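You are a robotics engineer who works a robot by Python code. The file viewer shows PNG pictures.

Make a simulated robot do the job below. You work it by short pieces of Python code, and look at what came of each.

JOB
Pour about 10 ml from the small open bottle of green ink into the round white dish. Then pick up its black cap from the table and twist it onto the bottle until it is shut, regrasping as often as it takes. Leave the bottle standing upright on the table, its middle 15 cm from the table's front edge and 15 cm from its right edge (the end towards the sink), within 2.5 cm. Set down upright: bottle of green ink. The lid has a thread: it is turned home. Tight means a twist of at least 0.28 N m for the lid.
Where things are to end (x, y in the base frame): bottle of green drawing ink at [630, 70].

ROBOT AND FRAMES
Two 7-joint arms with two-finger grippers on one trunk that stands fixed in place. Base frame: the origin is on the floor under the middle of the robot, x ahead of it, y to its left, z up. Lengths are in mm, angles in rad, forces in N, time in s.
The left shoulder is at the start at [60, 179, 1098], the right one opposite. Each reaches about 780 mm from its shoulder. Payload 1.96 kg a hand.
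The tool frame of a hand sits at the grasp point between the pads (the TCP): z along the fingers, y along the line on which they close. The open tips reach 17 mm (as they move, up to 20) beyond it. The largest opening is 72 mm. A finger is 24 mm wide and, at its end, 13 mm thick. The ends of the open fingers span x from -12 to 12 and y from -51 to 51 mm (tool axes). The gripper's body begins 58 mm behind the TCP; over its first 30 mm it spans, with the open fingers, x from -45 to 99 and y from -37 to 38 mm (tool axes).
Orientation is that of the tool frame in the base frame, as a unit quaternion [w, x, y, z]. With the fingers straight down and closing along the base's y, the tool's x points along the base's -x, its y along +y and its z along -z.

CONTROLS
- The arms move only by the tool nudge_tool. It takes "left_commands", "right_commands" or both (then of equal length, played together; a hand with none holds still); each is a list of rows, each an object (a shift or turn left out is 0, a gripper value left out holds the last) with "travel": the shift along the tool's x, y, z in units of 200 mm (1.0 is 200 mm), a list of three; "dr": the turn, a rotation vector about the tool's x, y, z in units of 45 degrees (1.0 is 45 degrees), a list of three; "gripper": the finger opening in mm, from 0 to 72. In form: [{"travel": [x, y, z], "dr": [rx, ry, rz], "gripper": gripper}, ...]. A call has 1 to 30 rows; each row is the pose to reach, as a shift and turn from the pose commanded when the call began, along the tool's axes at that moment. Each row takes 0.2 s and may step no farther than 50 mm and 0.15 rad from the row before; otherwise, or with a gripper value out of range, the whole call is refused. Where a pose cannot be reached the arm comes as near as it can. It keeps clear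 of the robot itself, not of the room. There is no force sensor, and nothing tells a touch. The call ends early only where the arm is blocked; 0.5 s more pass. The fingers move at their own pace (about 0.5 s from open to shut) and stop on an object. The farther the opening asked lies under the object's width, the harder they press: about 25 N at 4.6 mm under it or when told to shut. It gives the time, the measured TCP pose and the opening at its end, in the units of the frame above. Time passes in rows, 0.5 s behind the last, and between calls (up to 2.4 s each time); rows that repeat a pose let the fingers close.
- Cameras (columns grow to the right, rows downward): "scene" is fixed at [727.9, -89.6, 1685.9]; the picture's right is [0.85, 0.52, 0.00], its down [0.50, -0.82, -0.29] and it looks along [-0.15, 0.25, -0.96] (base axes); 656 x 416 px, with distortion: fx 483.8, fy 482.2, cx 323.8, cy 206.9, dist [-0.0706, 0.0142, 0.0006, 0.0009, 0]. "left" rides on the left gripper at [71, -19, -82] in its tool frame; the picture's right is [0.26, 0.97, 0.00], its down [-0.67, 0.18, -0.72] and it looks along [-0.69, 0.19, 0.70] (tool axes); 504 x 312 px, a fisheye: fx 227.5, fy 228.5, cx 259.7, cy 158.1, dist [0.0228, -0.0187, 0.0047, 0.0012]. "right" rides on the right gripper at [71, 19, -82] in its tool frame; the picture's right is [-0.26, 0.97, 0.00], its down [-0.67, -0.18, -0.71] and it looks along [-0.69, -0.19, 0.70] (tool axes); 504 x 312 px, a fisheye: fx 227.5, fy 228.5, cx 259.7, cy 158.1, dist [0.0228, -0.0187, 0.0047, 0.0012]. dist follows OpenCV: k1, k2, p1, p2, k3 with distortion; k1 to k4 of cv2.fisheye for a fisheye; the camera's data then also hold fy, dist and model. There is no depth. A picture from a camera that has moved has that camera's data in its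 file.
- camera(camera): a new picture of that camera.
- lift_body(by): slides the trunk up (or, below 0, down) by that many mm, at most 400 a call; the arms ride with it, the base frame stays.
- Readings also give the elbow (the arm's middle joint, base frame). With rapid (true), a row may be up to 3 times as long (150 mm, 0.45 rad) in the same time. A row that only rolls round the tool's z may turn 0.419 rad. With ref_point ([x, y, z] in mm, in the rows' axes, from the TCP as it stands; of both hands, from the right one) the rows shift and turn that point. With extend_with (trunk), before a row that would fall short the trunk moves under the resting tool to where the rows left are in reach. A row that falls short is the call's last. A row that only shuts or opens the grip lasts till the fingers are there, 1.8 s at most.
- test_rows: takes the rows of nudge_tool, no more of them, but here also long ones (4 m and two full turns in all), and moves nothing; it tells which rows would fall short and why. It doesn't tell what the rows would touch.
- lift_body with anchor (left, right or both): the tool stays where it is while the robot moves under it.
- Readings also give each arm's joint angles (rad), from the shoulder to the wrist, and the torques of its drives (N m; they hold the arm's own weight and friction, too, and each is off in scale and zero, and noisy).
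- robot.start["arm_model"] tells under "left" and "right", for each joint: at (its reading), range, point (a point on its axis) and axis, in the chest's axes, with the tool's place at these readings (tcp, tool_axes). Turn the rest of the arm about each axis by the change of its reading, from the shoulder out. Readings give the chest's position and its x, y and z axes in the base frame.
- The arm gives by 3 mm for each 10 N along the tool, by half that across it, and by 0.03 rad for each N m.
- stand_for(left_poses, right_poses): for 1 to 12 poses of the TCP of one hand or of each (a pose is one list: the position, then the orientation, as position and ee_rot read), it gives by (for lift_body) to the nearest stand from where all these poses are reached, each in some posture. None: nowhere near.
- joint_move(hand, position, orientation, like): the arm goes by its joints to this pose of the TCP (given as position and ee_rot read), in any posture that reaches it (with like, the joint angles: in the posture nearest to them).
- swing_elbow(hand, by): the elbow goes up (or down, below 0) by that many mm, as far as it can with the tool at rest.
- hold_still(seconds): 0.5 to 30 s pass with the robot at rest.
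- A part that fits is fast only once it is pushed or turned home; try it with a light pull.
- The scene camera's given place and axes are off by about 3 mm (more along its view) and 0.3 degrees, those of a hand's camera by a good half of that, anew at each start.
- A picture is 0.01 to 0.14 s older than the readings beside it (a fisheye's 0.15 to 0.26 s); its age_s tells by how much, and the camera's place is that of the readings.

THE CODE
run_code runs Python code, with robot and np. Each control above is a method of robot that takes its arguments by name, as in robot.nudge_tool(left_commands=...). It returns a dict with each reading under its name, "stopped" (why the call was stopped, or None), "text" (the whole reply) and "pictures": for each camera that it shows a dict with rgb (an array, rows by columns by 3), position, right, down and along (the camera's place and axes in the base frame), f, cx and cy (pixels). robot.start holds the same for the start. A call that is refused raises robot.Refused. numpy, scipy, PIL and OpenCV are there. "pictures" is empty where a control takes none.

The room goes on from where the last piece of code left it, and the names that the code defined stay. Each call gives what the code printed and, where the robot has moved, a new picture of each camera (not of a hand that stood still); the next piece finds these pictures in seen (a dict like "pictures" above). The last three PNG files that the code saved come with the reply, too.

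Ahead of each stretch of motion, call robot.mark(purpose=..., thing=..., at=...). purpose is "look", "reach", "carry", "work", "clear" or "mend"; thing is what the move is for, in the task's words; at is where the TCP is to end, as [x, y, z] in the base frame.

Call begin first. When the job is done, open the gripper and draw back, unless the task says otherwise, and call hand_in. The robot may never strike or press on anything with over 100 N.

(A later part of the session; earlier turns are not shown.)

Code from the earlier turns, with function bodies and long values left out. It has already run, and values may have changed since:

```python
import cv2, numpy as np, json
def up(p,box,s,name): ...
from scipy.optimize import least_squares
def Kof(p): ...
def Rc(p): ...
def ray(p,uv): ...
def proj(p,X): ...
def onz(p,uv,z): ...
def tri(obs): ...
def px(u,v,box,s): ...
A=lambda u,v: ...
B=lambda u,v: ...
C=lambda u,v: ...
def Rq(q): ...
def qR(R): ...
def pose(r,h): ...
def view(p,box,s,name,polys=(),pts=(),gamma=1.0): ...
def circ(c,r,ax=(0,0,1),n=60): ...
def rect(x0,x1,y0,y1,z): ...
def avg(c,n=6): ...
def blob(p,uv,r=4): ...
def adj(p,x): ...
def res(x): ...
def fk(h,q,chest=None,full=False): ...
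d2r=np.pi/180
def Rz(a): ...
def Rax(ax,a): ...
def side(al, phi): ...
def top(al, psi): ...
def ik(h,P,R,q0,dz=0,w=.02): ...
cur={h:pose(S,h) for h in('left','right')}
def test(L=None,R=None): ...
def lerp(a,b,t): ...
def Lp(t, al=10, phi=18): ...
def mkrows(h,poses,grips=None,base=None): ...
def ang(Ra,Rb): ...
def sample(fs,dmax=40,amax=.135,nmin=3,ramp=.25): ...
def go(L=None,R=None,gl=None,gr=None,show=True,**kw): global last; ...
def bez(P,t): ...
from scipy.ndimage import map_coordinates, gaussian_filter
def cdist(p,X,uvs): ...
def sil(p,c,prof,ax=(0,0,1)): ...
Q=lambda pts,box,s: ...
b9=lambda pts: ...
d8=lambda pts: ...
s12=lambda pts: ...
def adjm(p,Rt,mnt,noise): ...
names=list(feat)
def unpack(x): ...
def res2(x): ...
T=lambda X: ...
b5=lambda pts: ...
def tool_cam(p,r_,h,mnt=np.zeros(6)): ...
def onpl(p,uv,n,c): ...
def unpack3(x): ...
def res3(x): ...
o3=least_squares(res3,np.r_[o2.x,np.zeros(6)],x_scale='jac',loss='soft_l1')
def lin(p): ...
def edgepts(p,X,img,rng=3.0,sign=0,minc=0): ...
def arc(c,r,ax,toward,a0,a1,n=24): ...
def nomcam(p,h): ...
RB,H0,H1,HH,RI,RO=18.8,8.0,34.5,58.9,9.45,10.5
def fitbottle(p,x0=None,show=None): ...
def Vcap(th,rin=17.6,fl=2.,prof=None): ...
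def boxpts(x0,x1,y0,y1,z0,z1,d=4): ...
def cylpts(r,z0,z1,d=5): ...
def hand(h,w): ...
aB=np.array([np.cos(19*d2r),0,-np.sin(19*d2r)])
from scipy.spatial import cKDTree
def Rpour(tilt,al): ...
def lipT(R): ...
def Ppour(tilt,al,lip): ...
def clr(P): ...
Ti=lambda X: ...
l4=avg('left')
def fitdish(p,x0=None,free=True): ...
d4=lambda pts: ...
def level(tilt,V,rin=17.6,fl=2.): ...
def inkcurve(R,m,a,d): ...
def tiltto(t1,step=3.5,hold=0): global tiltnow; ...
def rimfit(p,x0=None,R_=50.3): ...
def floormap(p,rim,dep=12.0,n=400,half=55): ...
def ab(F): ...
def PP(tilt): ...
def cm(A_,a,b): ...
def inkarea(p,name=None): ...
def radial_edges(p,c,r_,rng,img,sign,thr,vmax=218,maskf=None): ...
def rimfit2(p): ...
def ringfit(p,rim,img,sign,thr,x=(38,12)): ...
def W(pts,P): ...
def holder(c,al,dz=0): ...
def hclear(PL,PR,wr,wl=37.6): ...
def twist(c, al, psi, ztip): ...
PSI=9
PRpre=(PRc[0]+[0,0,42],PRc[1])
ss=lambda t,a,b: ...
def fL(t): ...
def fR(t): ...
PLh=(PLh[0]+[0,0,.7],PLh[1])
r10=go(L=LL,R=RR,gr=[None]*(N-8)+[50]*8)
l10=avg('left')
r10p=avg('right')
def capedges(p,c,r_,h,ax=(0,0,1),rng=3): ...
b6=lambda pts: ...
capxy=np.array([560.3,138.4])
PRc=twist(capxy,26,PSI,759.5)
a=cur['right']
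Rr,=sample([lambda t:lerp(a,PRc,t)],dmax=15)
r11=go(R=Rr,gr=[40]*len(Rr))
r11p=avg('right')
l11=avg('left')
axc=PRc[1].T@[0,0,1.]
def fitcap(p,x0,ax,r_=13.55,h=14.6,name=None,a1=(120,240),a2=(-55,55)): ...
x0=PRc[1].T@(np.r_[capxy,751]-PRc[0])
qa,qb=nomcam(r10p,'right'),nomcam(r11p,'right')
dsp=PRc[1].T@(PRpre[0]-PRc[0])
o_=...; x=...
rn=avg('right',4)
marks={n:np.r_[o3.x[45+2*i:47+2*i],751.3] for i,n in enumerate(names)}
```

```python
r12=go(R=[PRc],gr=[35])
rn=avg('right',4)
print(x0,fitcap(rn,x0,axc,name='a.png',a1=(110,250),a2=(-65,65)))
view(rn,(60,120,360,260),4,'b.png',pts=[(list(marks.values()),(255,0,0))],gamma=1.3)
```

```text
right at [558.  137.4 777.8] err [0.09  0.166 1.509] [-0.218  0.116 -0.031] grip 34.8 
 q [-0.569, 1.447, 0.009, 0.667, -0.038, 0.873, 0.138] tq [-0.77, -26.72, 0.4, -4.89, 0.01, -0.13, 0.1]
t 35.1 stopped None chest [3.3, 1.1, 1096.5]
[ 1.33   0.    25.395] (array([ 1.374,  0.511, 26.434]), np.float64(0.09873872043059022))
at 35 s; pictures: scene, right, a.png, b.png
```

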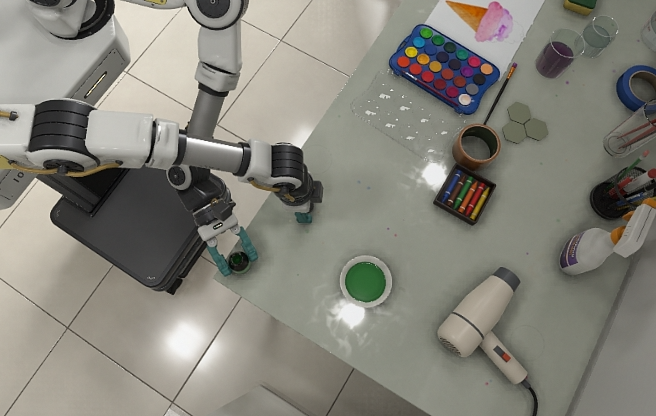

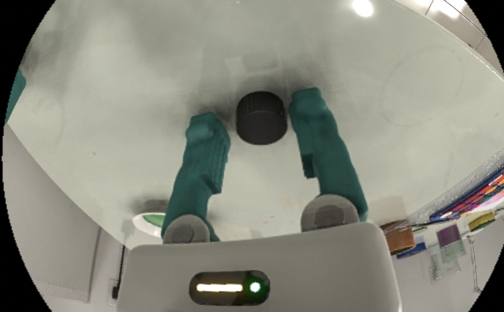

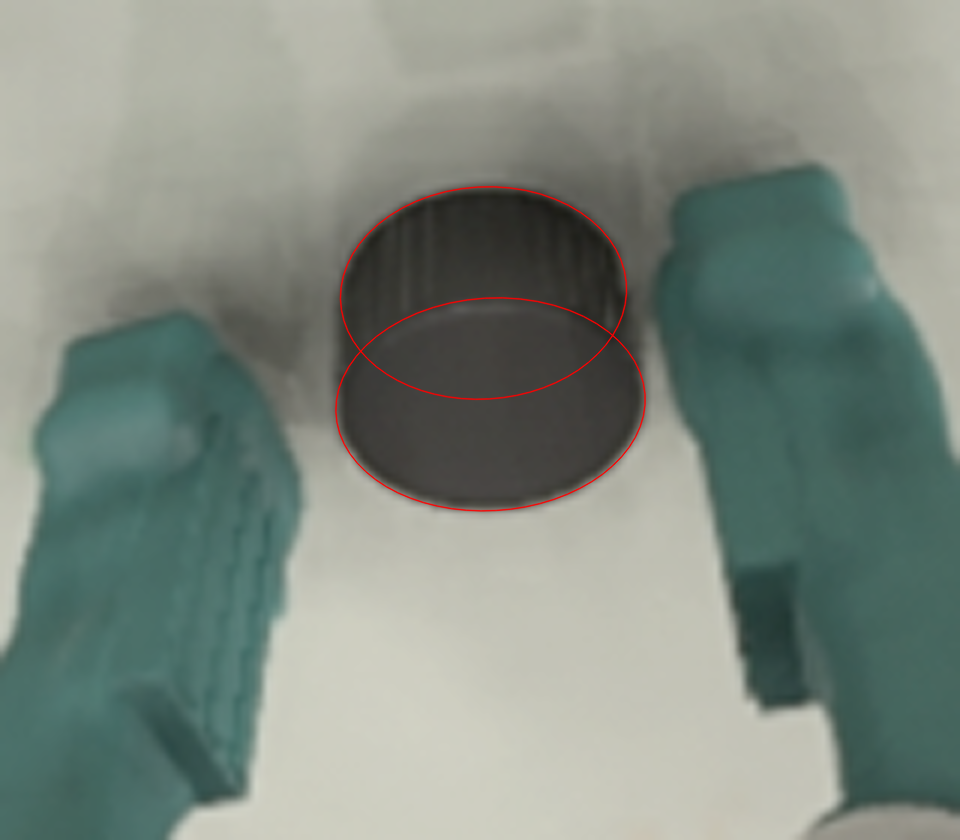

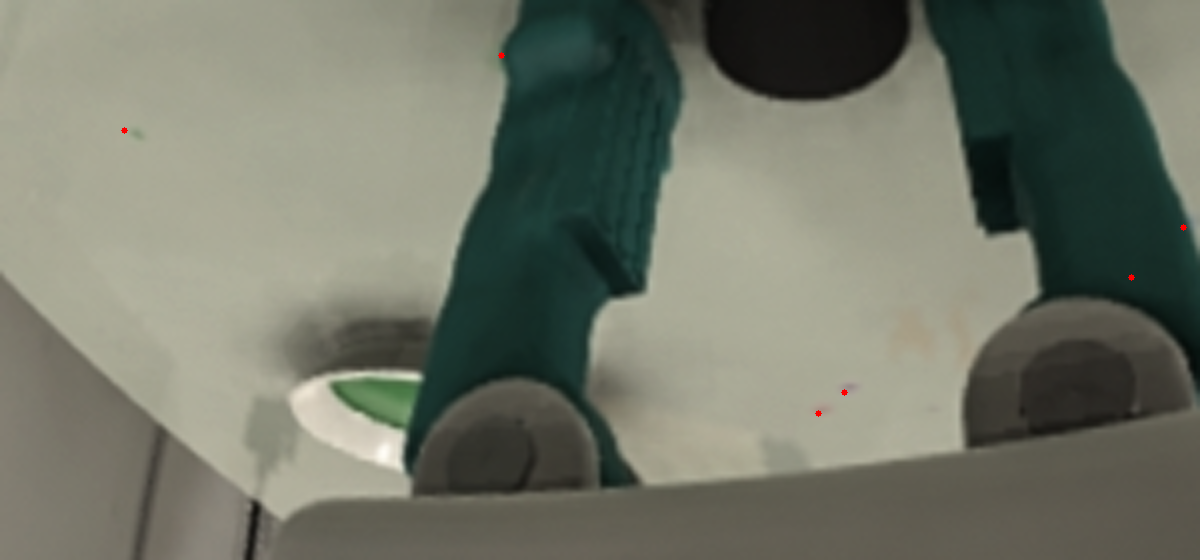

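```python
PRc=(PRc[0]+[0,0,-1.5],PRc[1])
r13=go(R=[PRc]*3,gr=[31,0,0])
rn=avg('right',4)
capT,_=fitcap(rn,x0,axc,name='a.png',a1=(135,225),a2=(-55,55)); print(capT,_)
```

```text
right at [557.  137.6 774.4] err [-0.91   0.366 -0.391] [-0.22   0.125 -0.056] grip 27.6 
 q [-0.569, 1.45, 0.009, 0.663, -0.038, 0.873, 0.138] tq [-0.6, -26.11, 0.36, -4.76, -0.01, -0.15, 0.07]
t 36.2 stopped None chest [3.2, 1.0, 1096.5]
[ 1.088 -1.259 25.057] 0.11226262720576254
at 36 s; pictures: scene, right, a.png
```

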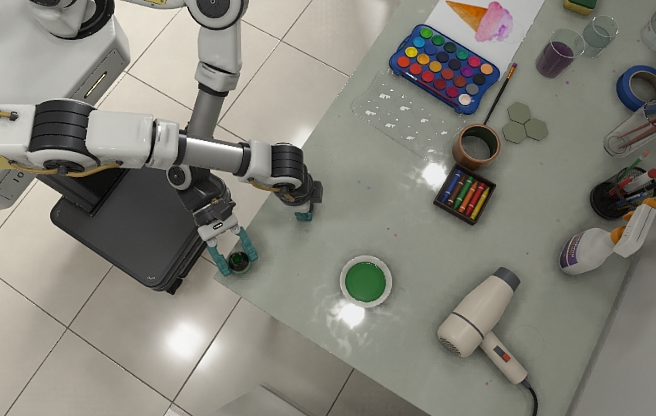

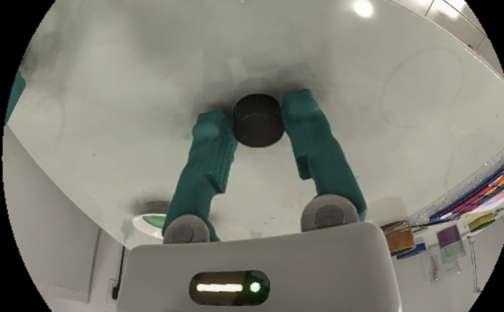

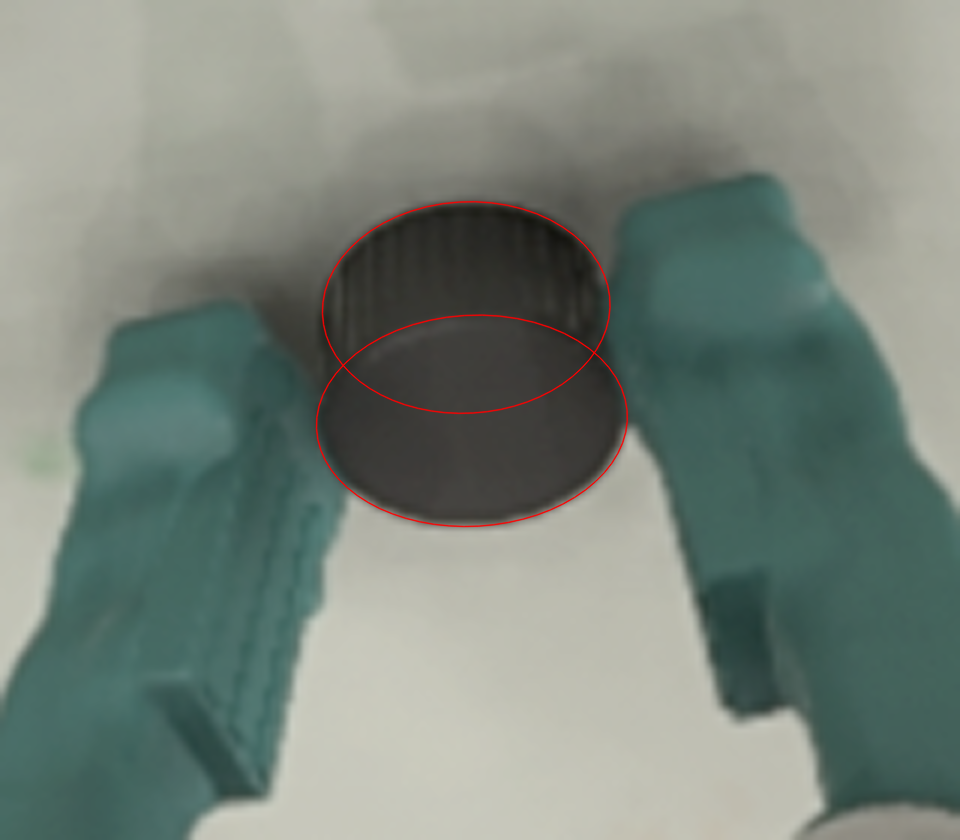

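```python
capT=np.array([1.1,0,25.0])
def capP(c,al,zb,psi=PSI,ct=None):
    R=top(al,psi); return np.r_[c[:2],zb]-R@(capT if ct is None else ct),R
mouthW=PLh[0]+PLh[1]@[30,0,-3.5]; print(mouthW)
cp=mouthW[:2]; zm=mouthW[2]
def hclear2(PL,PR,wr,wl=37.6):
    HLp=hand('left',wl); HR=hand('right',wr); out={}
    for kl in('cam','brk','fing','body','ring','wrist'):
        t=cKDTree(W(HLp[kl],PL)); d=[(round(float(t.query(W(b,PR))[0].min()),1),kr) for kr,b in HR.items()]; out[kl]=min(d)
    return {k:v for k,v in out.items() if v[0]<30}
c0=cur['right'][0]+cur['right'][1]@capT
def mk(al0):
    def f(t):
        c=bez([c0,c0+[0,-5,75],np.r_[cp+[55,75],zm+55],np.r_[cp+[12,5],zm+45],np.r_[cp,zm+9]],t)
        return capP(c,26+(al0-26)*ss(t,.08,.95),c[2])
    return sample([f],dmax=28,amax=.14)[0]
for al0 in(130,140,150,160):
    Rr=mk(al0); tw=[capP(cp,al0,zm-10)]+[capP(cp,a,zm-10) for a in np.linspace(al0,30,8)[1:]]
    print(al0,len(Rr),test(None,(Rr+tw)[:30]))
Rr=mk(140)
for P in Rr[::2]+[Rr[-1]]: print(P[0],hclear2(PLh,P,27.6))
for a in range(200,9,-15): print(a,hclear2(PLh,capP(cp,a,zm-13),27.6),hclear2(PLh,capP(cp,a,zm-13,6),27.6))
```

```text
[514.723 -29.513 810.563]
130 17 every row is in reach
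140 18 every row is in reach
150 20 right hand would fall short: row 15, 16, 17, 18, 19 (row 15: joint 6 at its end (1 is at the shoulder); short by 10.0 mm and 0.14 rad; another posture of the arm reaches the last pose; with extend_with the robot looks for a place from which the rows are in reach)
160 21 right hand would fall short: row 14, 15, 16, 17, 18, 19, 20, 21 (row 14: joint 6 at its end (1 is at the shoulder); short by 9.0 mm and 0.14 rad; another posture of the arm reaches the last pose; with extend_with the robot looks for a place from which the rows are in reach)
[557.953 136.197 783.602] {}
[558.539 116.413 825.842] {'cam': (27.3, 'cam')}
[557.636  91.03  848.411] {'cam': (7.4, 'cam')}
[555.498  69.295 860.281] {'cam': (20.5, 'cam')}
[552.287  49.043 867.471] {}
[547.901  29.638 871.316] {'cam': (28.1, 'fing')}
[542.029  10.64  871.974] {'cam': (27.5, 'fing')}
[533.816  -8.678 868.313] {}
[520.232 -28.896 852.234] {}
[516.887 -31.329 844.427] {'cam': (26.2, 'box'), 'fing': (29.7, 'fing')}
200 {'cam': (17.1, 'body'), 'fing': (7.2, 'fing'), 'body': (28.4, 'fing')} {'cam': (13.8, 'body'), 'fing': (7.4, 'fing'), 'body': (27.6, 'fing')}
185 {'cam': (16.3, 'box'), 'fing': (7.0, 'fing')} {'cam': (15.5, 'box'), 'fing': (7.5, 'fing')}
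170 {'cam': (12.3, 'box'), 'fing': (8.0, 'fing')} {'cam': (8.0, 'box'), 'brk': (29.4, 'box'), 'fing': (7.8, 'fing')}
155 {'cam': (15.1, 'box'), 'fing': (9.0, 'fing')} {'cam': (10.0, 'box'), 'fing': (8.8, 'fing')}
140 {'cam': (16.1, 'box'), 'fing': (8.4, 'fing')} {'cam': (11.0, 'box'), 'fing': (8.4, 'fing')}
125 {'cam': (14.1, 'box'), 'fing': (7.4, 'fing')} {'cam': (9.1, 'box'), 'fing': (7.6, 'fing')}
110 {'cam': (12.7, 'box'), 'fing': (6.8, 'fing'), 'body': (29.6, 'fing')} {'cam': (9.4, 'box'), 'brk': (29.7, 'box'), 'fing': (7.4, 'fing'), 'body': (28.8, 'fing')}
95 {'cam': (17.4, 'box'), 'fing': (6.5, 'fing'), 'body': (27.1, 'fing')} {'cam': (15.1, 'box'), 'fing': (6.7, 'fing'), 'body': (26.3, 'fing')}
80 {'cam': (16.2, 'body'), 'fing': (5.0, 'fing'), 'body': (25.1, 'fing')} {'cam': (12.6, 'body'), 'fing': (5.5, 'fing'), 'body': (24.5, 'fing')}
65 {'cam': (10.7, 'body'), 'fing': (7.5, 'fing'), 'body': (25.1, 'fing')} {'cam': (9.3, 'body'), 'fing': (7.9, 'fing'), 'body': (24.9, 'fing')}
50 {'cam': (10.4, 'body'), 'fing': (8.2, 'fing'), 'body': (22.8, 'fing')} {'cam': (10.4, 'body'), 'fing': (7.5, 'fing'), 'body': (23.2, 'fing')}
35 {'cam': (8.2, 'body'), 'brk': (28.5, 'fing'), 'fing': (8.1, 'fing'), 'body': (22.5, 'fing')} {'cam': (8.3, 'body'), 'brk': (28.8, 'fing'), 'fing': (7.8, 'fing'), 'body': (23.2, 'fing')}
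20 {'cam': (3.2, 'body'), 'brk': (23.6, 'body'), 'fing': (7.5, 'fing'), 'body': (24.3, 'fing')} {'cam': (3.3, 'body'), 'brk': (25.2, 'body'), 'fing': (7.5, 'fing'), 'body': (25.4, 'fing')}
at 36 s; pictures: scene
```

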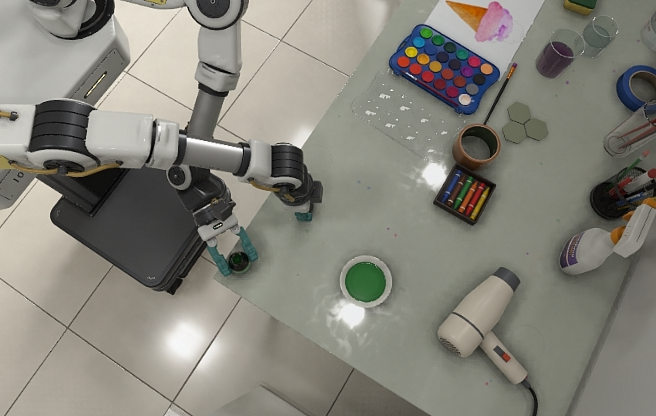

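```python
def mk(al0):
    def f(t):
        c=bez([c0,c0+[5,-8,70],np.r_[cp+[110,75],zm+50],np.r_[cp+[40,5],zm+45],np.r_[cp+[2,0],zm+25],np.r_[cp,zm+9]],t)
        return capP(c,26+(al0-26)*ss(t,.03,.85),c[2])
    return sample([f],dmax=26,amax=.14)[0]
AL0=140
Rr=mk(AL0); Rr=Rr+[Rr[-1]]
for P in Rr[::2]: print(P[0],hclear2(PLh,P,27.6))
tt_=test(None,Rr); print(len(Rr),tt_)
mind=min(min([v[0] for v in hclear2(PLh,P,27.6).values()]+[30]) for P in Rr); print(mind)
if tt_.startswith('every') and mind>15:
    robot.mark(purpose='carry',thing='black cap',at=Rr[-1][0].tolist())
    r14=go(R=Rr)
    l14=avg('left');r14p=avg('right')
    view(l14,(190,0,390,200),5,'a.png',gamma=.6); view(r14p,(160,10,360,210),5,'b.png',gamma=.6)
```

```text
[558.725 135.958 782.501] {}
[568.217 117.714 818.944] {'cam': (27.6, 'cam')}
[576.563  90.134 843.378] {'cam': (12.5, 'cam')}
[579.001  66.668 856.203] {}
[577.525  45.535 863.976] {}
[572.731  26.221 868.382] {}
[564.709   8.468 869.981] {}
[552.931  -7.987 868.604] {}
[533.296 -24.562 861.241] {}
[516.887 -31.329 844.427] {'cam': (26.2, 'box'), 'fing': (29.7, 'fing')}
20 right hand would fall short: row 11, 12, 13, 14, 15, 16, 17 (row 11: joint 6 at its end (1 is at the shoulder); short by 5.0 mm and 0.07 rad; another posture of the arm reaches the last pose; with extend_with the robot looks for a place from which the rows are in reach)
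8.3
at 36 s; pictures: scene
```

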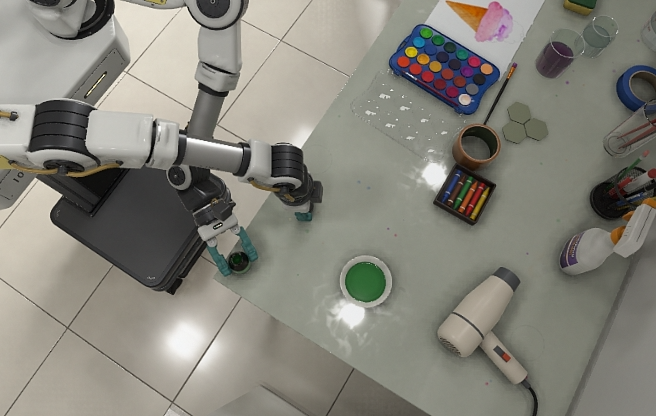

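```python
HLw=cKDTree(W(np.concatenate(list(hand('left',37.6).values())),PLh)); HRp=np.concatenate(list(hand('right',27.6).values()))[::2]
def mk2(P1,P2,a0,a1,lean):
    def f(t):
        c=bez([c0,c0+P1,np.r_[cp+P2[:2],zm+P2[2]],np.r_[cp+[25,0],zm+50],np.r_[cp,zm+25],np.r_[cp,zm+9]],t)
        R=Rax(Rz(20)@[0,-1,0],lean*ss(t,0,.4)*(1-ss(t,.6,1)))@top(26+(AL0-26)*ss(t,a0,a1),PSI)
        return c-R@capT,R
    return f
resu=[]
for P1 in([25,-5,70],[10,0,130],[50,0,70]):
  for P2 in([110,75,50],[130,100,50],[90,100,110],[140,70,80]):
    for a0,a1 in((0,.7),(.05,.9),(.15,.95)):
        f=mk2(np.array(P1),np.array(P2),a0,a1,10); ps=[f(t) for t in np.linspace(0,1,25)]
        d=min(HLw.query(W(HRp,P),distance_upper_bound=60)[0].min() for P in ps[:20]); Ln=sum(np.linalg.norm(b[0]-a[0]) for a,b in zip(ps,ps[1:]))
        resu.append((round(d,1),round(Ln),P1,P2,a0,a1))
for x_ in sorted(resu,reverse=True)[:10]: print(x_)
```

```text
(np.float64(30.1), 290, [10, 0, 130], [90, 100, 110], 0.05, 0.9)
(np.float64(29.3), 290, [10, 0, 130], [90, 100, 110], 0.15, 0.95)
(np.float64(27.1), 288, [10, 0, 130], [140, 70, 80], 0.15, 0.95)
(np.float64(26.7), 291, [10, 0, 130], [90, 100, 110], 0, 0.7)
(np.float64(25.0), 288, [10, 0, 130], [140, 70, 80], 0.05, 0.9)
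(np.float64(20.5), 289, [10, 0, 130], [140, 70, 80], 0, 0.7)
(np.float64(20.4), 275, [10, 0, 130], [130, 100, 50], 0.05, 0.9)
(np.float64(20.0), 276, [10, 0, 130], [130, 100, 50], 0, 0.7)
(np.float64(19.7), 275, [10, 0, 130], [130, 100, 50], 0.15, 0.95)
(np.float64(18.7), 268, [50, 0, 70], [130, 100, 50], 0, 0.7)
at 36 s; pictures: none, as the robot has not moved
```

```python
Rr=sample([mk2(np.array([10,0,130]),np.array([90,100,110]),.05,.9,10)],dmax=28,amax=.14)[0]; Rr=Rr+[Rr[-1]]
tt_=test(None,Rr); print(len(Rr),tt_)
if tt_.startswith('every'):
    robot.mark(purpose='carry',thing='black cap',at=Rr[-1][0].tolist())
    r14=go(R=Rr)
    l14=avg('left');r14p=avg('right')
    view(l14,(190,0,390,200),5,'a.png',gamma=.6); view(r14p,(160,10,360,210),5,'b.png',gamma=.6)
```

```text
21 every row is in reach
right at [515.2 -32.5 845.4] err [-1.687 -1.171  0.973] [-0.196  0.102 -0.087] grip 27.6 
 q [0.093, 1.047, 0.538, 1.367, -0.419, 0.942, -1.95] tq [-1.01, -22.67, 2.53, -3.95, 0.12, 0.05, 0.11]
t 40.6 stopped None chest [2.3, 1.5, 1097.6]
at 41 s; pictures: scene, right, a.png, b.png
```

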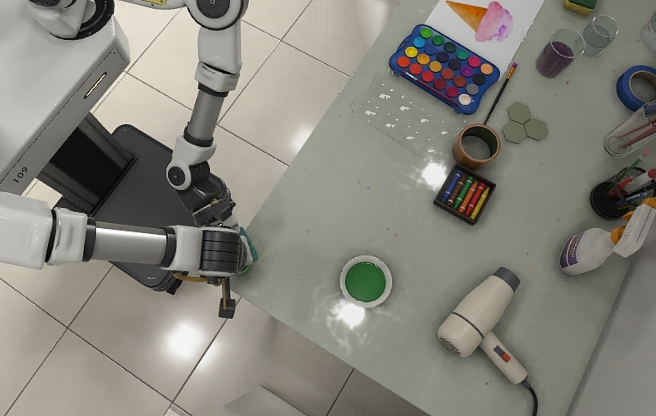

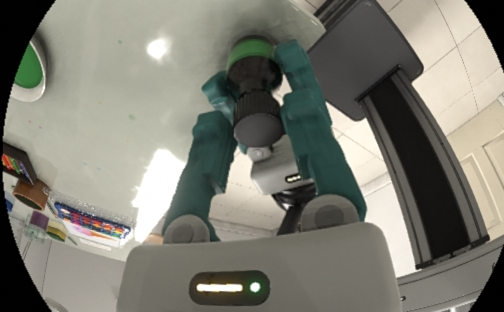

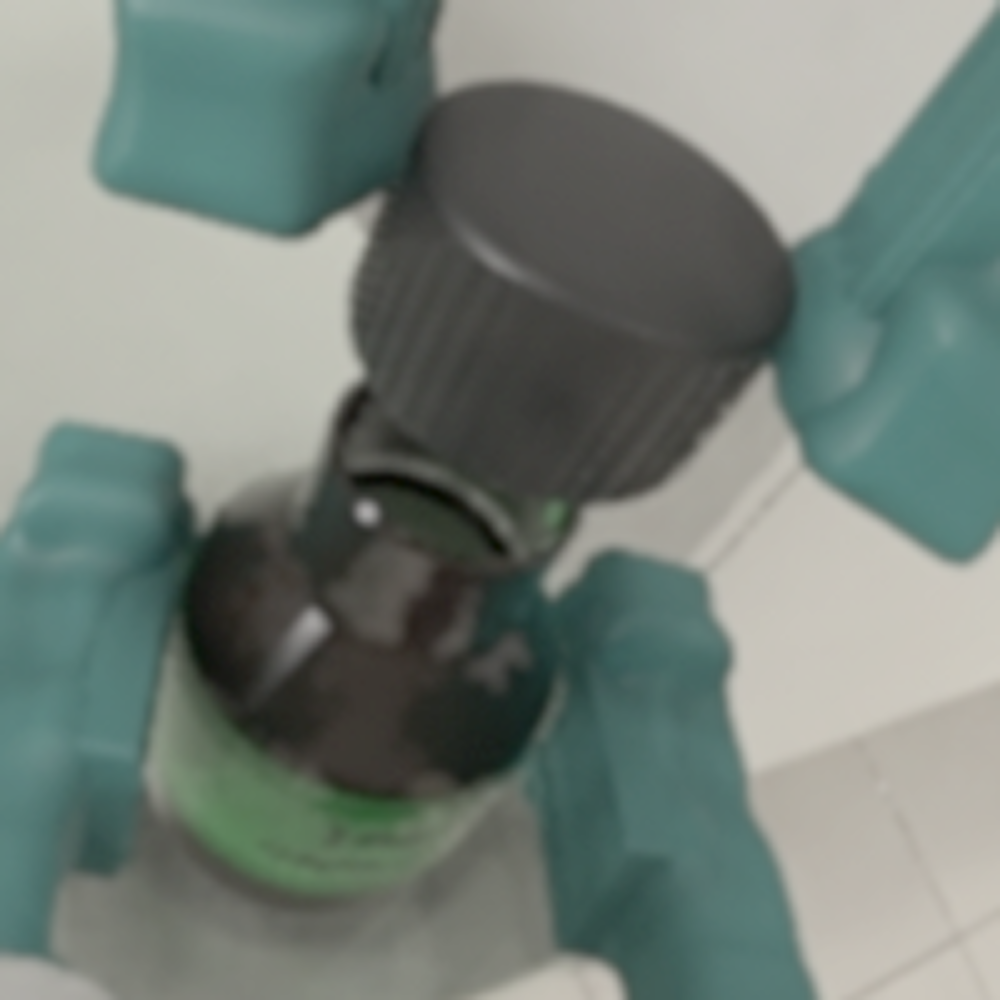

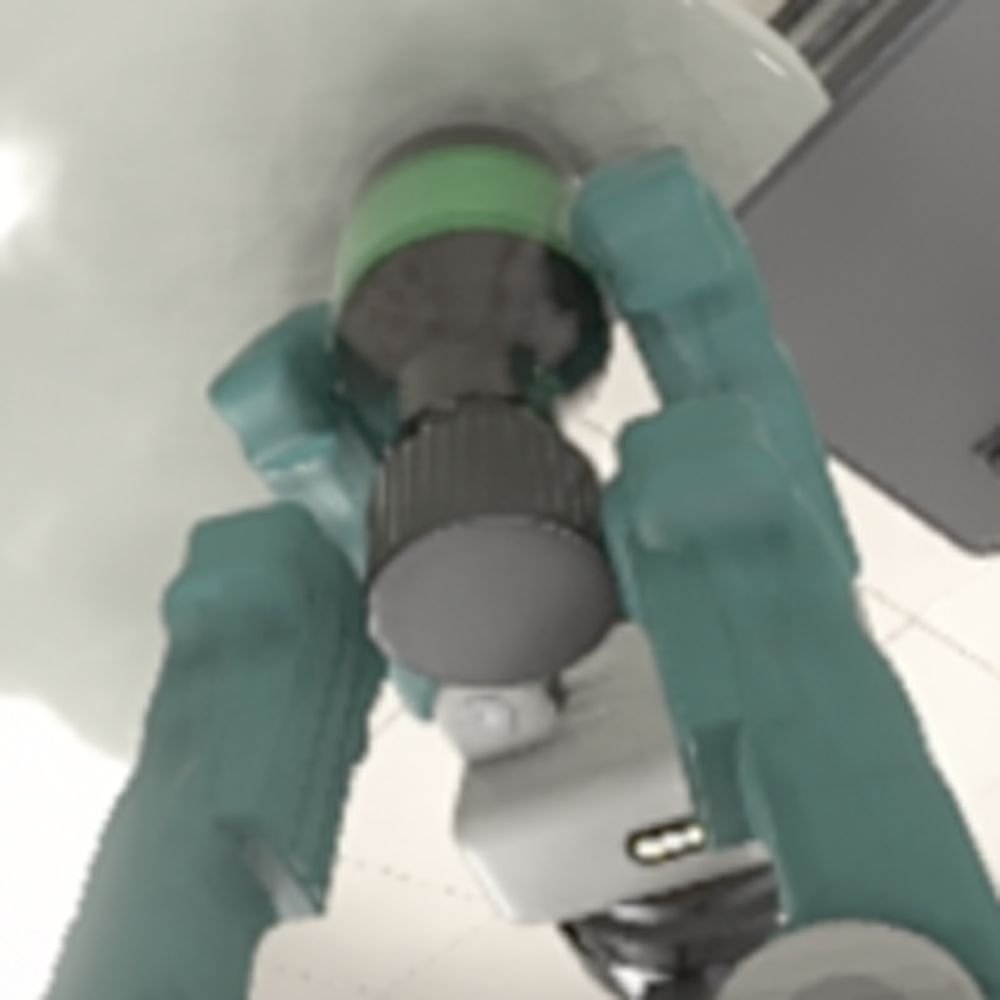

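```python
def wcam(p,h,P):
    q=nomcam(p,h); q['position']=P[0]+P[1]@q['position']
    for k in('right','down','along'): q[k]=P[1]@q[k]
    return q
m10,a10,_=fitbottle(l10)
def align(lp,rp,PL,PR,x0=None,names=('a.png','b.png'),botarcs=((-75,-35),(35,75))):
    cl=wcam(lp,'left',PL); cr0=wcam(rp,'right',PR)
    gl=gaussian_filter(lp['f32'].mean(2),.4); gr=gaussian_filter(rp['f32'].mean(2),.3)
    gn=lambda p:gaussian_filter(p['f32'][...,1]-(p['f32'][...,0]+p['f32'][...,2])/2,.4)
    grl,grr=gn(lp),gn(rp)
    m0=PL[0]+PL[1]@m10
    # x: mouth(3), bottle tilt(2), cap bottom(3), cap tilt(2), right cam shift(3), r, h
    x=np.r_[m0,0,0,PR[0]+PR[1]@[1.1,-1.26,25],0,0,0,0,0,13.6,14.8] if x0 is None else x0
    un=lambda t:np.r_[t,1]/np.linalg.norm(np.r_[t,1])
    def curves(x):
        m,a,c,b=x[:3],un(x[3:5]),x[5:8],un(x[8:10]); cr=adj(cr0,np.r_[x[10:13],0,0,0]); r_,h=x[13:15]; L,R_=cl['position'],cr['position']
        Cs=[(cl,gl,c+b*h,r_,b,L,(125,235)),(cl,grl,m-a*(HH-H1),RB,a,L,(-55,55)),(cl,grl,m-a*(HH-H0),RB,a,L,(-30,30)),
            (cr,gr,c+b*h,r_,b,R_,(125,200)),(cr,gr,c+b*h,r_,b,R_,(160,235)),(cr,grr,m-a*(HH-H1),RB,a,R_,(-45,45)),(cr,grr,m-a*(HH-H0),RB,a,R_,(-40,40))]
        Cs+=[(cl,gl,c,r_,b,L,ar) for ar in botarcs]
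        return Cs,cr
    for rng in(8,5,3,2):
        Cs,cr=curves(x); E=[edgepts(cm_,arc(c,r_,ax,tw,*ar,20),im,rng) for cm_,im,c,r_,ax,tw,ar in Cs]
        def rs(x):
            Cs,cr=curves(x); o=[cdist(cm_,circ(c,r_,ax,120),e)/.3 for (cm_,im,c,r_,ax,tw,ar),e in zip(Cs,E) if len(e)]
            ct=PR[1].T@(x[5:8]-x[10:13]-PR[0])
            return np.concatenate(o+[(x[:3]-m0)/.15,x[3:5]/.005,x[8:10]/.02,x[10:13]/4,[(x[13]-13.6)/.3,(x[14]-14.8)/.7]])
        o_=least_squares(rs,x,loss='soft_l1'); x=o_.x
    Cs,cr=curves(x); m,a,c,b=x[:3],un(x[3:5]),x[5:8],un(x[8:10])
    pl=[(circ(c+b*hh,x[13],b),(255,0,0)) for hh in(0,x[14])]+[(circ(m-a*(HH-h),r_,a),(255,255,0)) for h,r_ in((H0,RB),(H1,RB),(HH,RO),(46,RO))]
    view(cl,(190,0,390,200),5,names[0],pl,gamma=.6); view(cr,(190,20,330,160),7,names[1],pl,gamma=.6)
    sd=np.sqrt(np.diag(np.linalg.inv(o_.jac.T@o_.jac)))
    print('cap-mouth',c-m,'tilts',x[3:5]/d2r,x[8:10]/d2r,'shift',x[10:13],'r,h',x[13:],'res',np.abs(o_.fun).mean(),'sd',sd[5:10],'cap in R',PR[1].T@(x[5:8]-x[10:13]-PR[0]))
    return x
xa=align(l14,r14p,cur['left'],cur['right'])
```

```text
mouth [30.696  0.759 -3.24 ] pitch -21.000013784413955 yaw 0.21703553408028972 rms 0.7000665943671297
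cap-mouth [-3.235  3.986 11.163] tilts [-1.024  0.692] [ 4.069 10.088] shift [  5.147 -10.8    18.018] r,h [14.18  17.325] res 1.1560036231980935 sd [0.42  0.457 0.68  0.022 0.017] cap in R [-11.351  -5.393  42.357]
at 41 s; pictures: a.png, b.png
```

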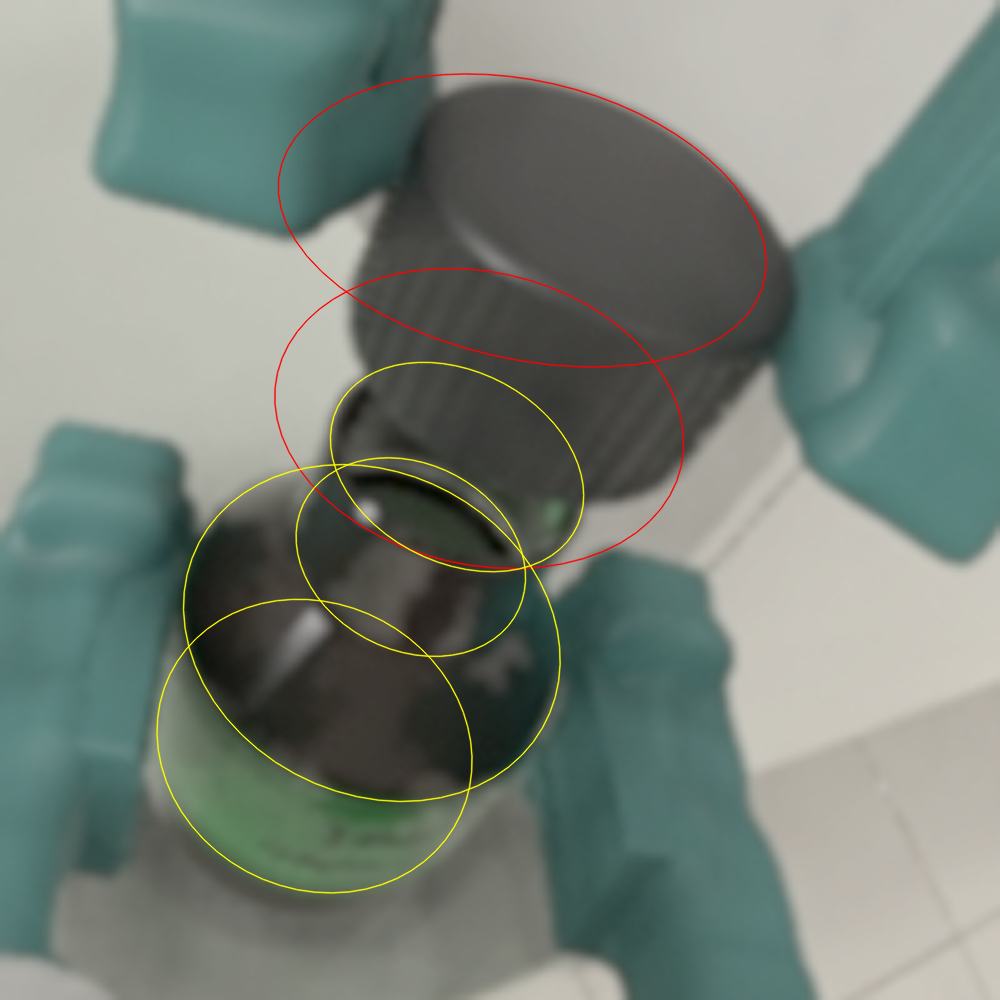

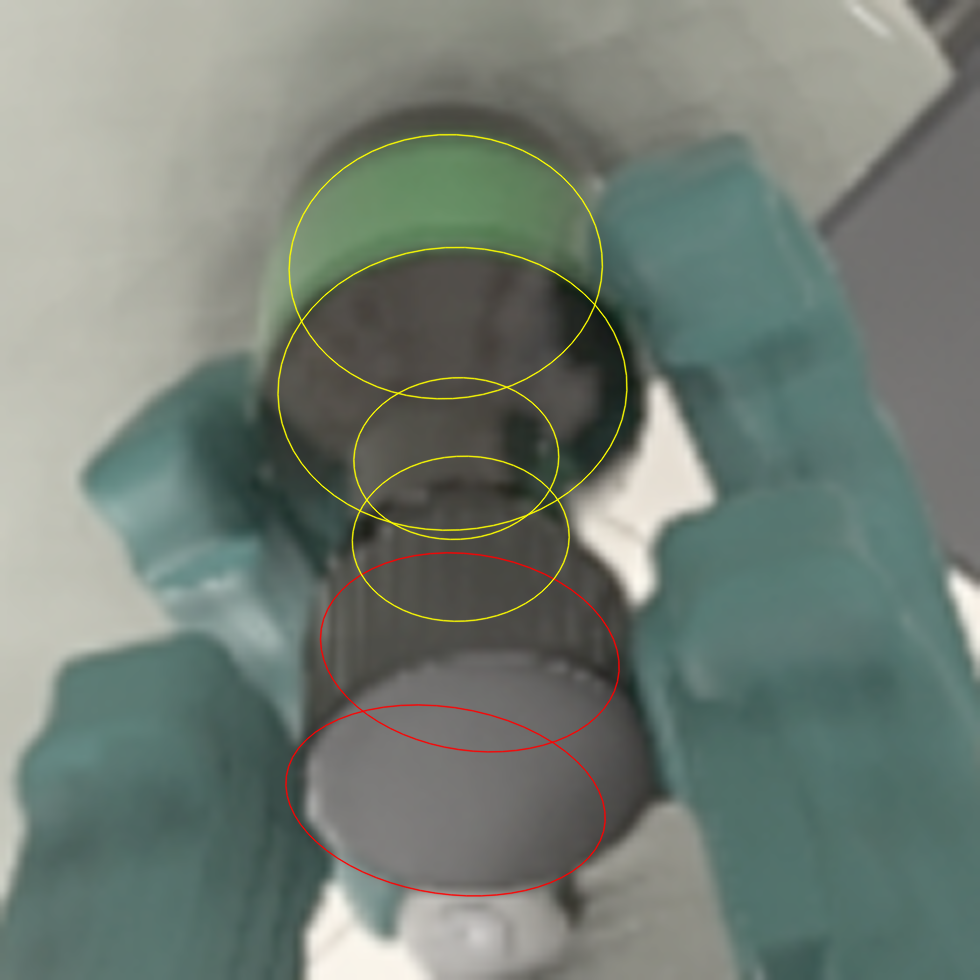

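```python
m10=np.array([30.68,.75,-2.85])
La=lambda pts:Q(pts,(190,0),5); Rb=lambda pts:Q(pts,(160,10),5)
ob14=dict(Ltop=La([(440,108),(480,85),(520,80),(580,88),(650,118),(720,170),(770,228),(795,285)]),
 Lbot=La([(350,305),(355,345),(370,385),(590,502),(630,498),(670,475)]),
 Lside=La([(385,205),(365,258),(760,365),(720,420),(690,455)]),
 Rtop=Rb([(380,640),(420,672),(490,687),(550,675),(600,642),(620,605)]),
 Rtopn=Rb([(372,585),(400,545),(450,520),(500,513),(560,527),(600,555)]),
 Rbot=Rb([(400,428),(445,402),(490,396),(535,406),(575,437),(598,472),(378,470)]),
 Rlab1=Rb([(340,305),(375,265),(420,238),(475,227),(530,237),(570,258),(612,320),(605,365)]),
 Rlab0=Rb([(365,195),(400,162),(465,145),(520,157),(555,182)]),
 Rbase=Rb([(390,152),(430,128),(470,123),(520,135)]))
un=lambda t:np.r_[t,1]/np.linalg.norm(np.r_[t,1])
def align2(lp,rp,PL,PR,ob,x0=None,ct0=(1.1,-1.26,25),lbox=(190,0,390,200)):
    cl=wcam(lp,'left',PL); cr0=wcam(rp,'right',PR); m0=PL[0]+PL[1]@m10
    x=np.r_[m0,0,0,PR[0]+PR[1]@ct0,0,0,0,0,0,13.6,14.8] if x0 is None else x0
    def rs(x):
        m,a,c,b=x[:3],un(x[3:5]),x[5:8],un(x[8:10]); cr=adj(cr0,np.r_[x[10:13],0,0,0]); r_,h=x[13:15]; o=[]
        Cs=dict(Ltop=(cl,c+b*h,r_-.1,b),Lbot=(cl,c,r_,b),Rtop=(cr,c+b*h,r_-.1,b),Rtopn=(cr,c+b*h,r_-.1,b),Rbot=(cr,c,r_,b),Rlab1=(cr,m-a*(HH-H1),RB,a),Rlab0=(cr,m-a*(HH-H0),RB,a),Rbase=(cr,m-a*HH,RB,a),Llab1=(cl,m-a*(HH-H1),RB,a),Llab0=(cl,m-a*(HH-H0),RB,a))
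        for k,(cm_,cc,rr,ax) in Cs.items():
            if k in ob: o.append(cdist(cm_,circ(cc,rr,ax,120),ob[k])/(.4 if k[0]=='R' else .6))
        if 'Lside' in ob:
            d=np.array([cdist(cl,s_,ob['Lside']) for s_ in sil(cl,c,(r_,-5,20),b)]); o.append(d[np.abs(d).argmin(0),np.arange(d.shape[1])]/.6)
        return np.concatenate(o+[(x[:3]-m0)/.15,x[3:5]/.005,x[8:10]/.02,x[10:13]/4,[(x[13]-13.6)/.2,(x[14]-14.8)/.5]])
    o_=least_squares(rs,x,loss='soft_l1'); x=o_.x
    m,a,c,b=x[:3],un(x[3:5]),x[5:8],un(x[8:10]); cr=adj(cr0,np.r_[x[10:13],0,0,0])
    pl=[(circ(c+b*hh,x[13],b),(255,0,0)) for hh in(0,x[14])]+[(circ(m-a*(HH-h),r_,a),(255,255,0)) for h,r_ in((H0,RB),(H1,RB),(HH,RO),(46,RO))]
    view(cl,lbox,5,'a.png',pl,gamma=.6); view(cr,(190,20,330,160),7,'b.png',pl,gamma=.6)
    print('cap-mouth',c-m,'tilts',x[3:5]/d2r,x[8:10]/d2r,'shift',x[10:13],'r,h',x[13:],'res',np.abs(o_.fun).mean(),'cap in R',PR[1].T@(x[5:8]-x[10:13]-PR[0]))
    print('sd',np.sqrt(np.diag(np.linalg.inv(o_.jac.T@o_.jac)))[5:10])
    return x
xa=align2(l14,r14p,cur['left'],cur['right'],ob14)
```

```text
cap-mouth [ 1.156 -2.69   9.703] tilts [ 0.081 -0.538] [-1.46  -0.193] shift [-0.062 -4.107  2.238] r,h [13.38 16.18] res 1.1290273777136386 cap in R [ 2.259 -1.3   25.947]
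sd [0.267 0.278 0.486 0.015 0.012]
at 41 s; pictures: a.png, b.png
```

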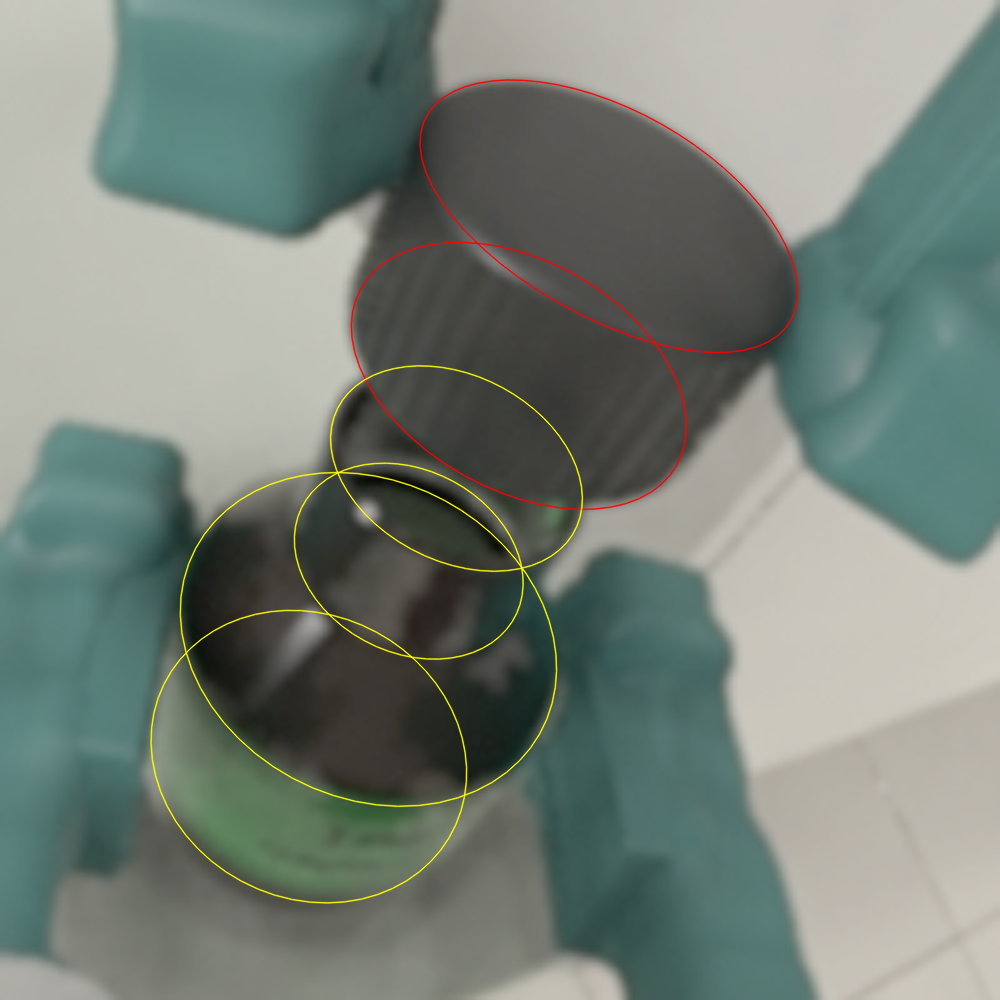

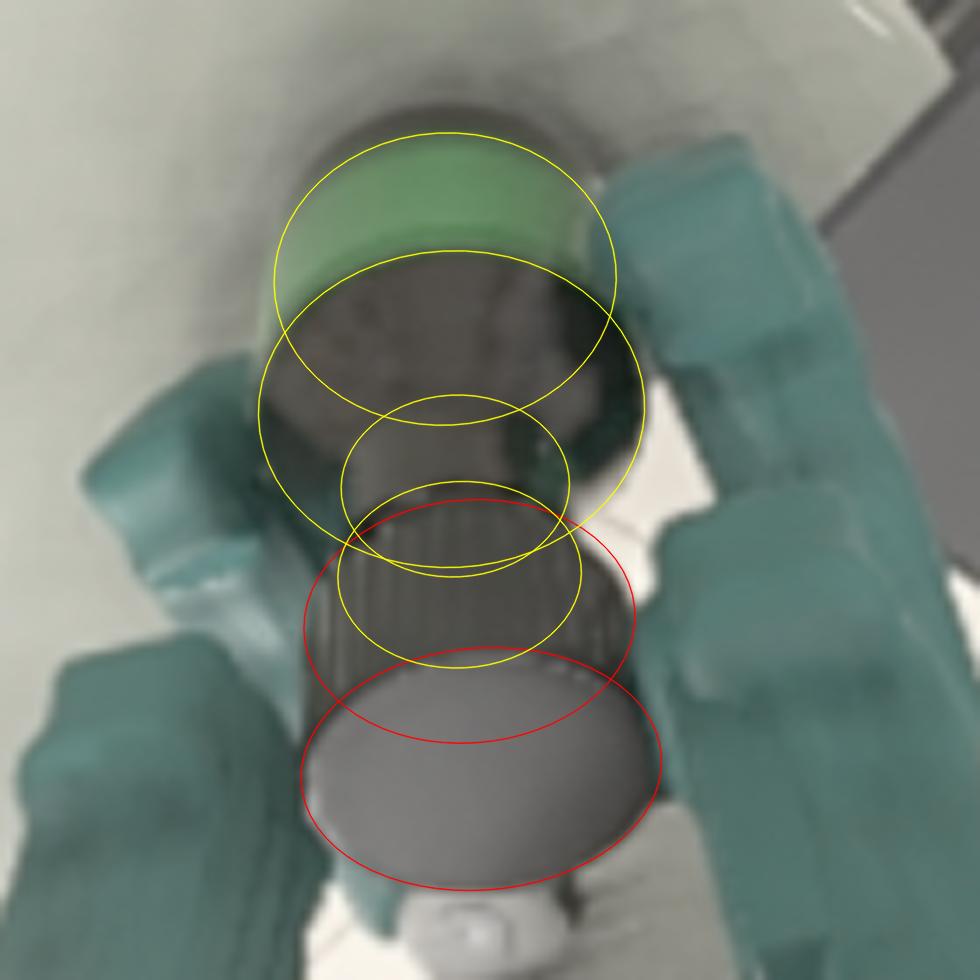

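```python
q=nomcam(rn,'right'); g_=gaussian_filter(rn['f32'].mean(2),.4); cT=np.array([1.088,-1.259,25.057])
ob=dict(ob14)
ob['Rbot']=edgepts(q,arc(cT,13.55,axc,q['position'],-60,60,12),g_,2)
ob['Rtop']=edgepts(q,arc(cT+axc*14.6,13.55,axc,q['position'],130,230,12),g_,2)
e2=edgepts(q,arc(cT+axc*14.6,13.55,axc,q['position'],130,230,12),gaussian_filter(r14p['f32'].mean(2),.4),2)
print(cdist(q,circ(cT+axc*14.6,13.55,axc,120),ob['Rtop']),cdist(q,circ(cT+axc*14.6,13.55,axc,120),e2))
del ob['Rtopn']
ql=nomcam(l4,'left'); grn=l4['f32'][...,1]-(l4['f32'][...,0]+l4['f32'][...,2])/2
ob['Llab1']=edgepts(ql,arc(m10-aB*(HH-H1),RB,aB,ql['position'],-55,55,10),grn,3)
xa=align2(l14,r14p,cur['left'],cur['right'],ob)
print('left only'); xb=align2(l14,r14p,cur['left'],cur['right'],{k:v for k,v in ob.items() if k[0]=='L'})
print('right only'); xb=align2(l14,r14p,cur['left'],cur['right'],{k:v for k,v in ob.items() if k[0]=='R'})
xa=align2(l14,r14p,cur['left'],cur['right'],ob)
```

```text
[-0.098  0.003  0.003  0.203  0.104  0.004  0.104  0.104  0.105 -0.095 -0.094 -0.094] [ 0.701  0.303 -1.397  0.603  0.104 -0.196  0.204  0.304 -0.495 -0.095 -0.194 -0.293]
cap-mouth [ 0.555 -2.053 10.968] tilts [-0.039 -0.309] [-1.131 -0.601] shift [ 0.449 -4.582  2.958] r,h [13.536 14.893] res 0.5475796025611378 cap in R [ 0.867 -1.452 25.531]
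sd [0.194 0.197 0.221 0.016 0.015]
left only
cap-mouth [ 0.896 -2.395 10.814] tilts [-0.119  0.092] [-1.944 -0.005] shift [0. 0. 0.] r,h [13.605 14.764] res 0.4533408320414337 cap in R [ 4.072  1.794 22.185]
sd [0.682 0.71  0.78  0.022 0.016]
right only
cap-mouth [ 0.191 -1.761 10.75 ] tilts [ 0.034 -0.501] [ 0.135 -0.289] shift [ 0.227 -4.397  3.06 ] r,h [13.578 14.927] res 0.4472285198308876 cap in R [ 0.497 -1.439 25.988]
sd [0.995 1.304 2.159 0.018 0.018]
cap-mouth [ 0.555 -2.053 10.968] tilts [-0.039 -0.309] [-1.131 -0.601] shift [ 0.449 -4.582  2.958] r,h [13.536 14.893] res 0.5475796025611378 cap in R [ 0.867 -1.452 25.531]
sd [0.194 0.197 0.221 0.016 0.015]
at 41 s; pictures: a.png, b.png
```

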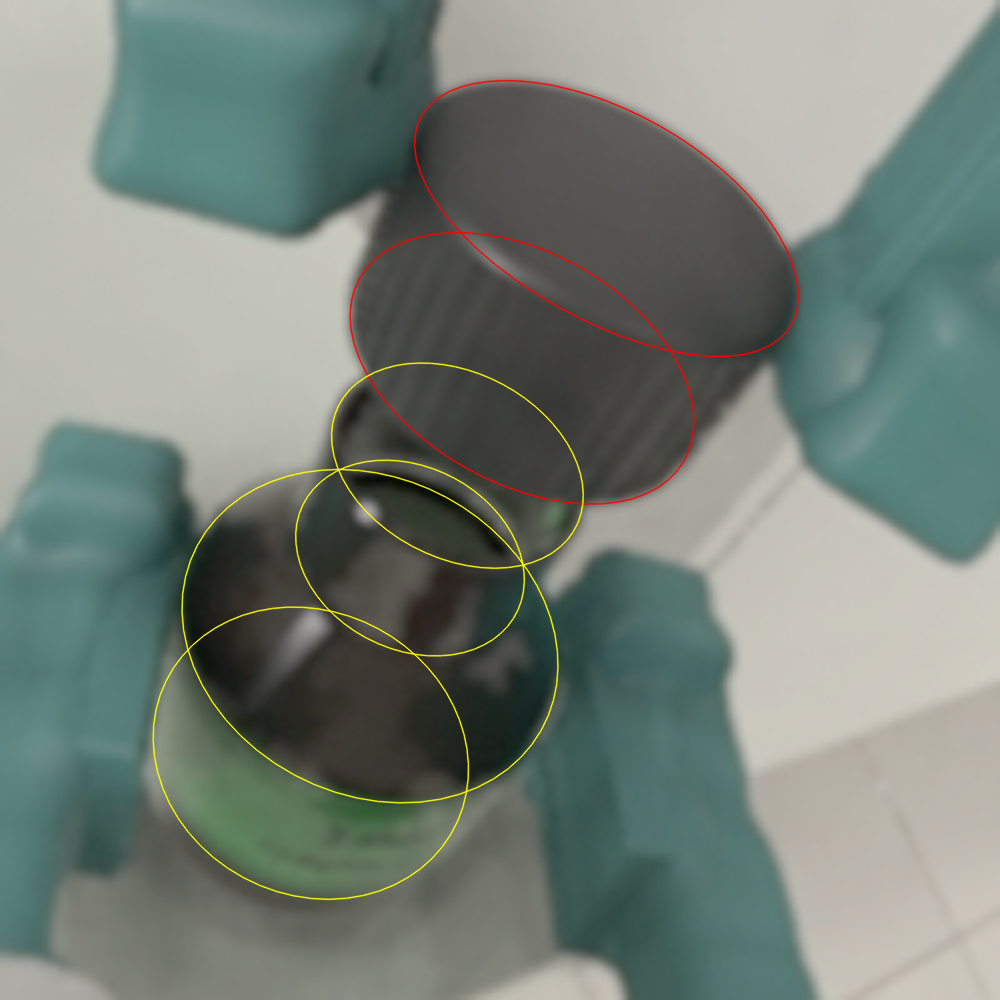

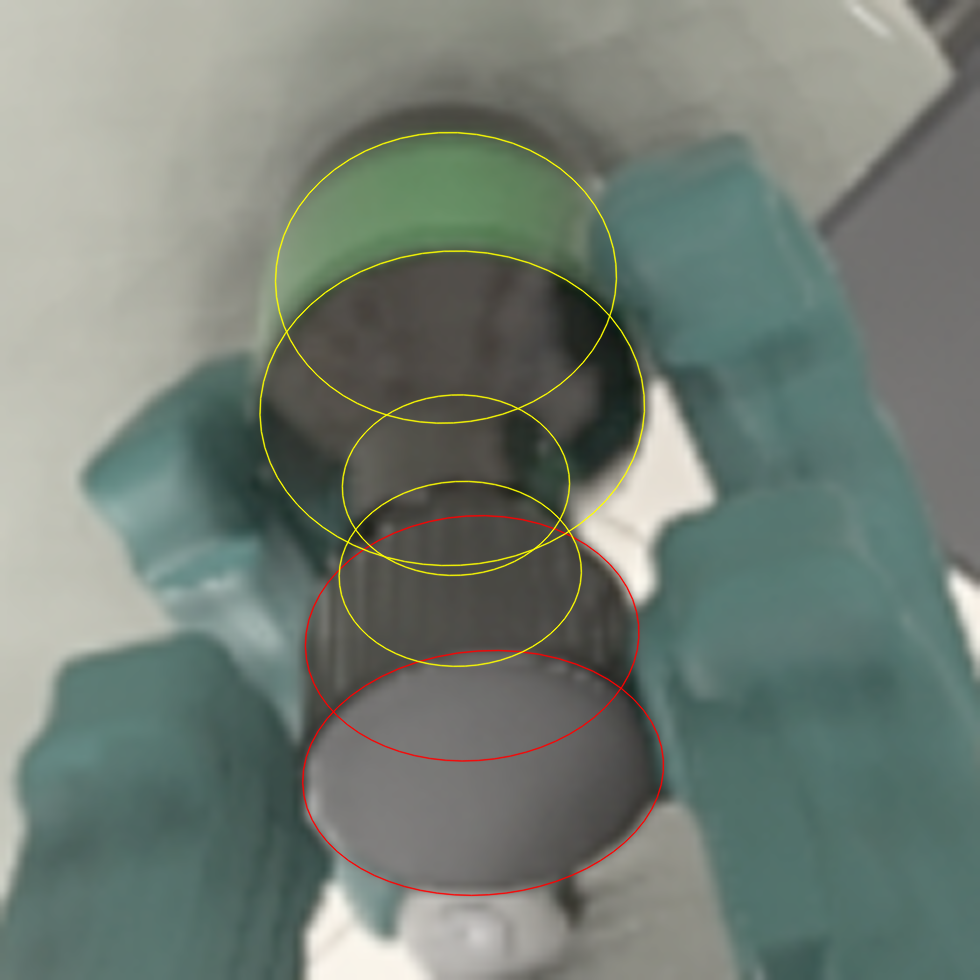

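```python
cp2=cp+[-.55,2.05]; zm2=zm-2.0
Rr=[capP(cp2,AL0,zm2+h) for h in(8,3.5,-1,-4,-6,-6)]
robot.mark(purpose='carry',thing='black cap',at=Rr[-1][0].tolist())
r15=go(R=Rr)
print('left tq',r14['left_joint torques'],r15['left_joint torques'])
l15=avg('left',4);r15p=avg('right',4)
def predview(lp,rp,h,al=None):
    cl=wcam(lp,'left',cur['left']); m=xa[:3]; 
    pl=[(circ(m+[0,0,h+hh],13.55),(255,0,0)) for hh in(0,14.9)]+[(circ(m-[0,0,HH-H1],RB),(255,255,0))]
    view(cl,(200,25,350,185),6,'a.png',pl,gamma=.6)
    cr=adj(wcam(rp,'right',cur['right']),np.r_[xa[10:13],0,0,0])
    view(cr,(190,30,330,170),7,'b.png',pl+[(circ(m-[0,0,HH-H0],RB),(255,255,0))],gamma=.6)
predview(l15,r15p,-6)
```

```text
right at [516.1 -30.9 827.6] err [-0.237 -1.621  0.173] [-0.295  0.138  0.029] grip 27.6 
 q [0.077, 1.091, 0.522, 1.344, -0.431, 0.92, -1.946] tq [-0.47, -23.18, 3.05, -3.75, 0.18, -0.06, 0.05]
t 41.9 stopped None chest [2.3, 1.5, 1097.6]
left tq [-0.36, -9.45, 7.29, 0.52, -0.8, -0.92, -0.07] [-0.24, -9.22, 7.17, 0.52, -0.8, -0.67, -0.05]
at 42 s; pictures: scene, right, a.png, b.png
```

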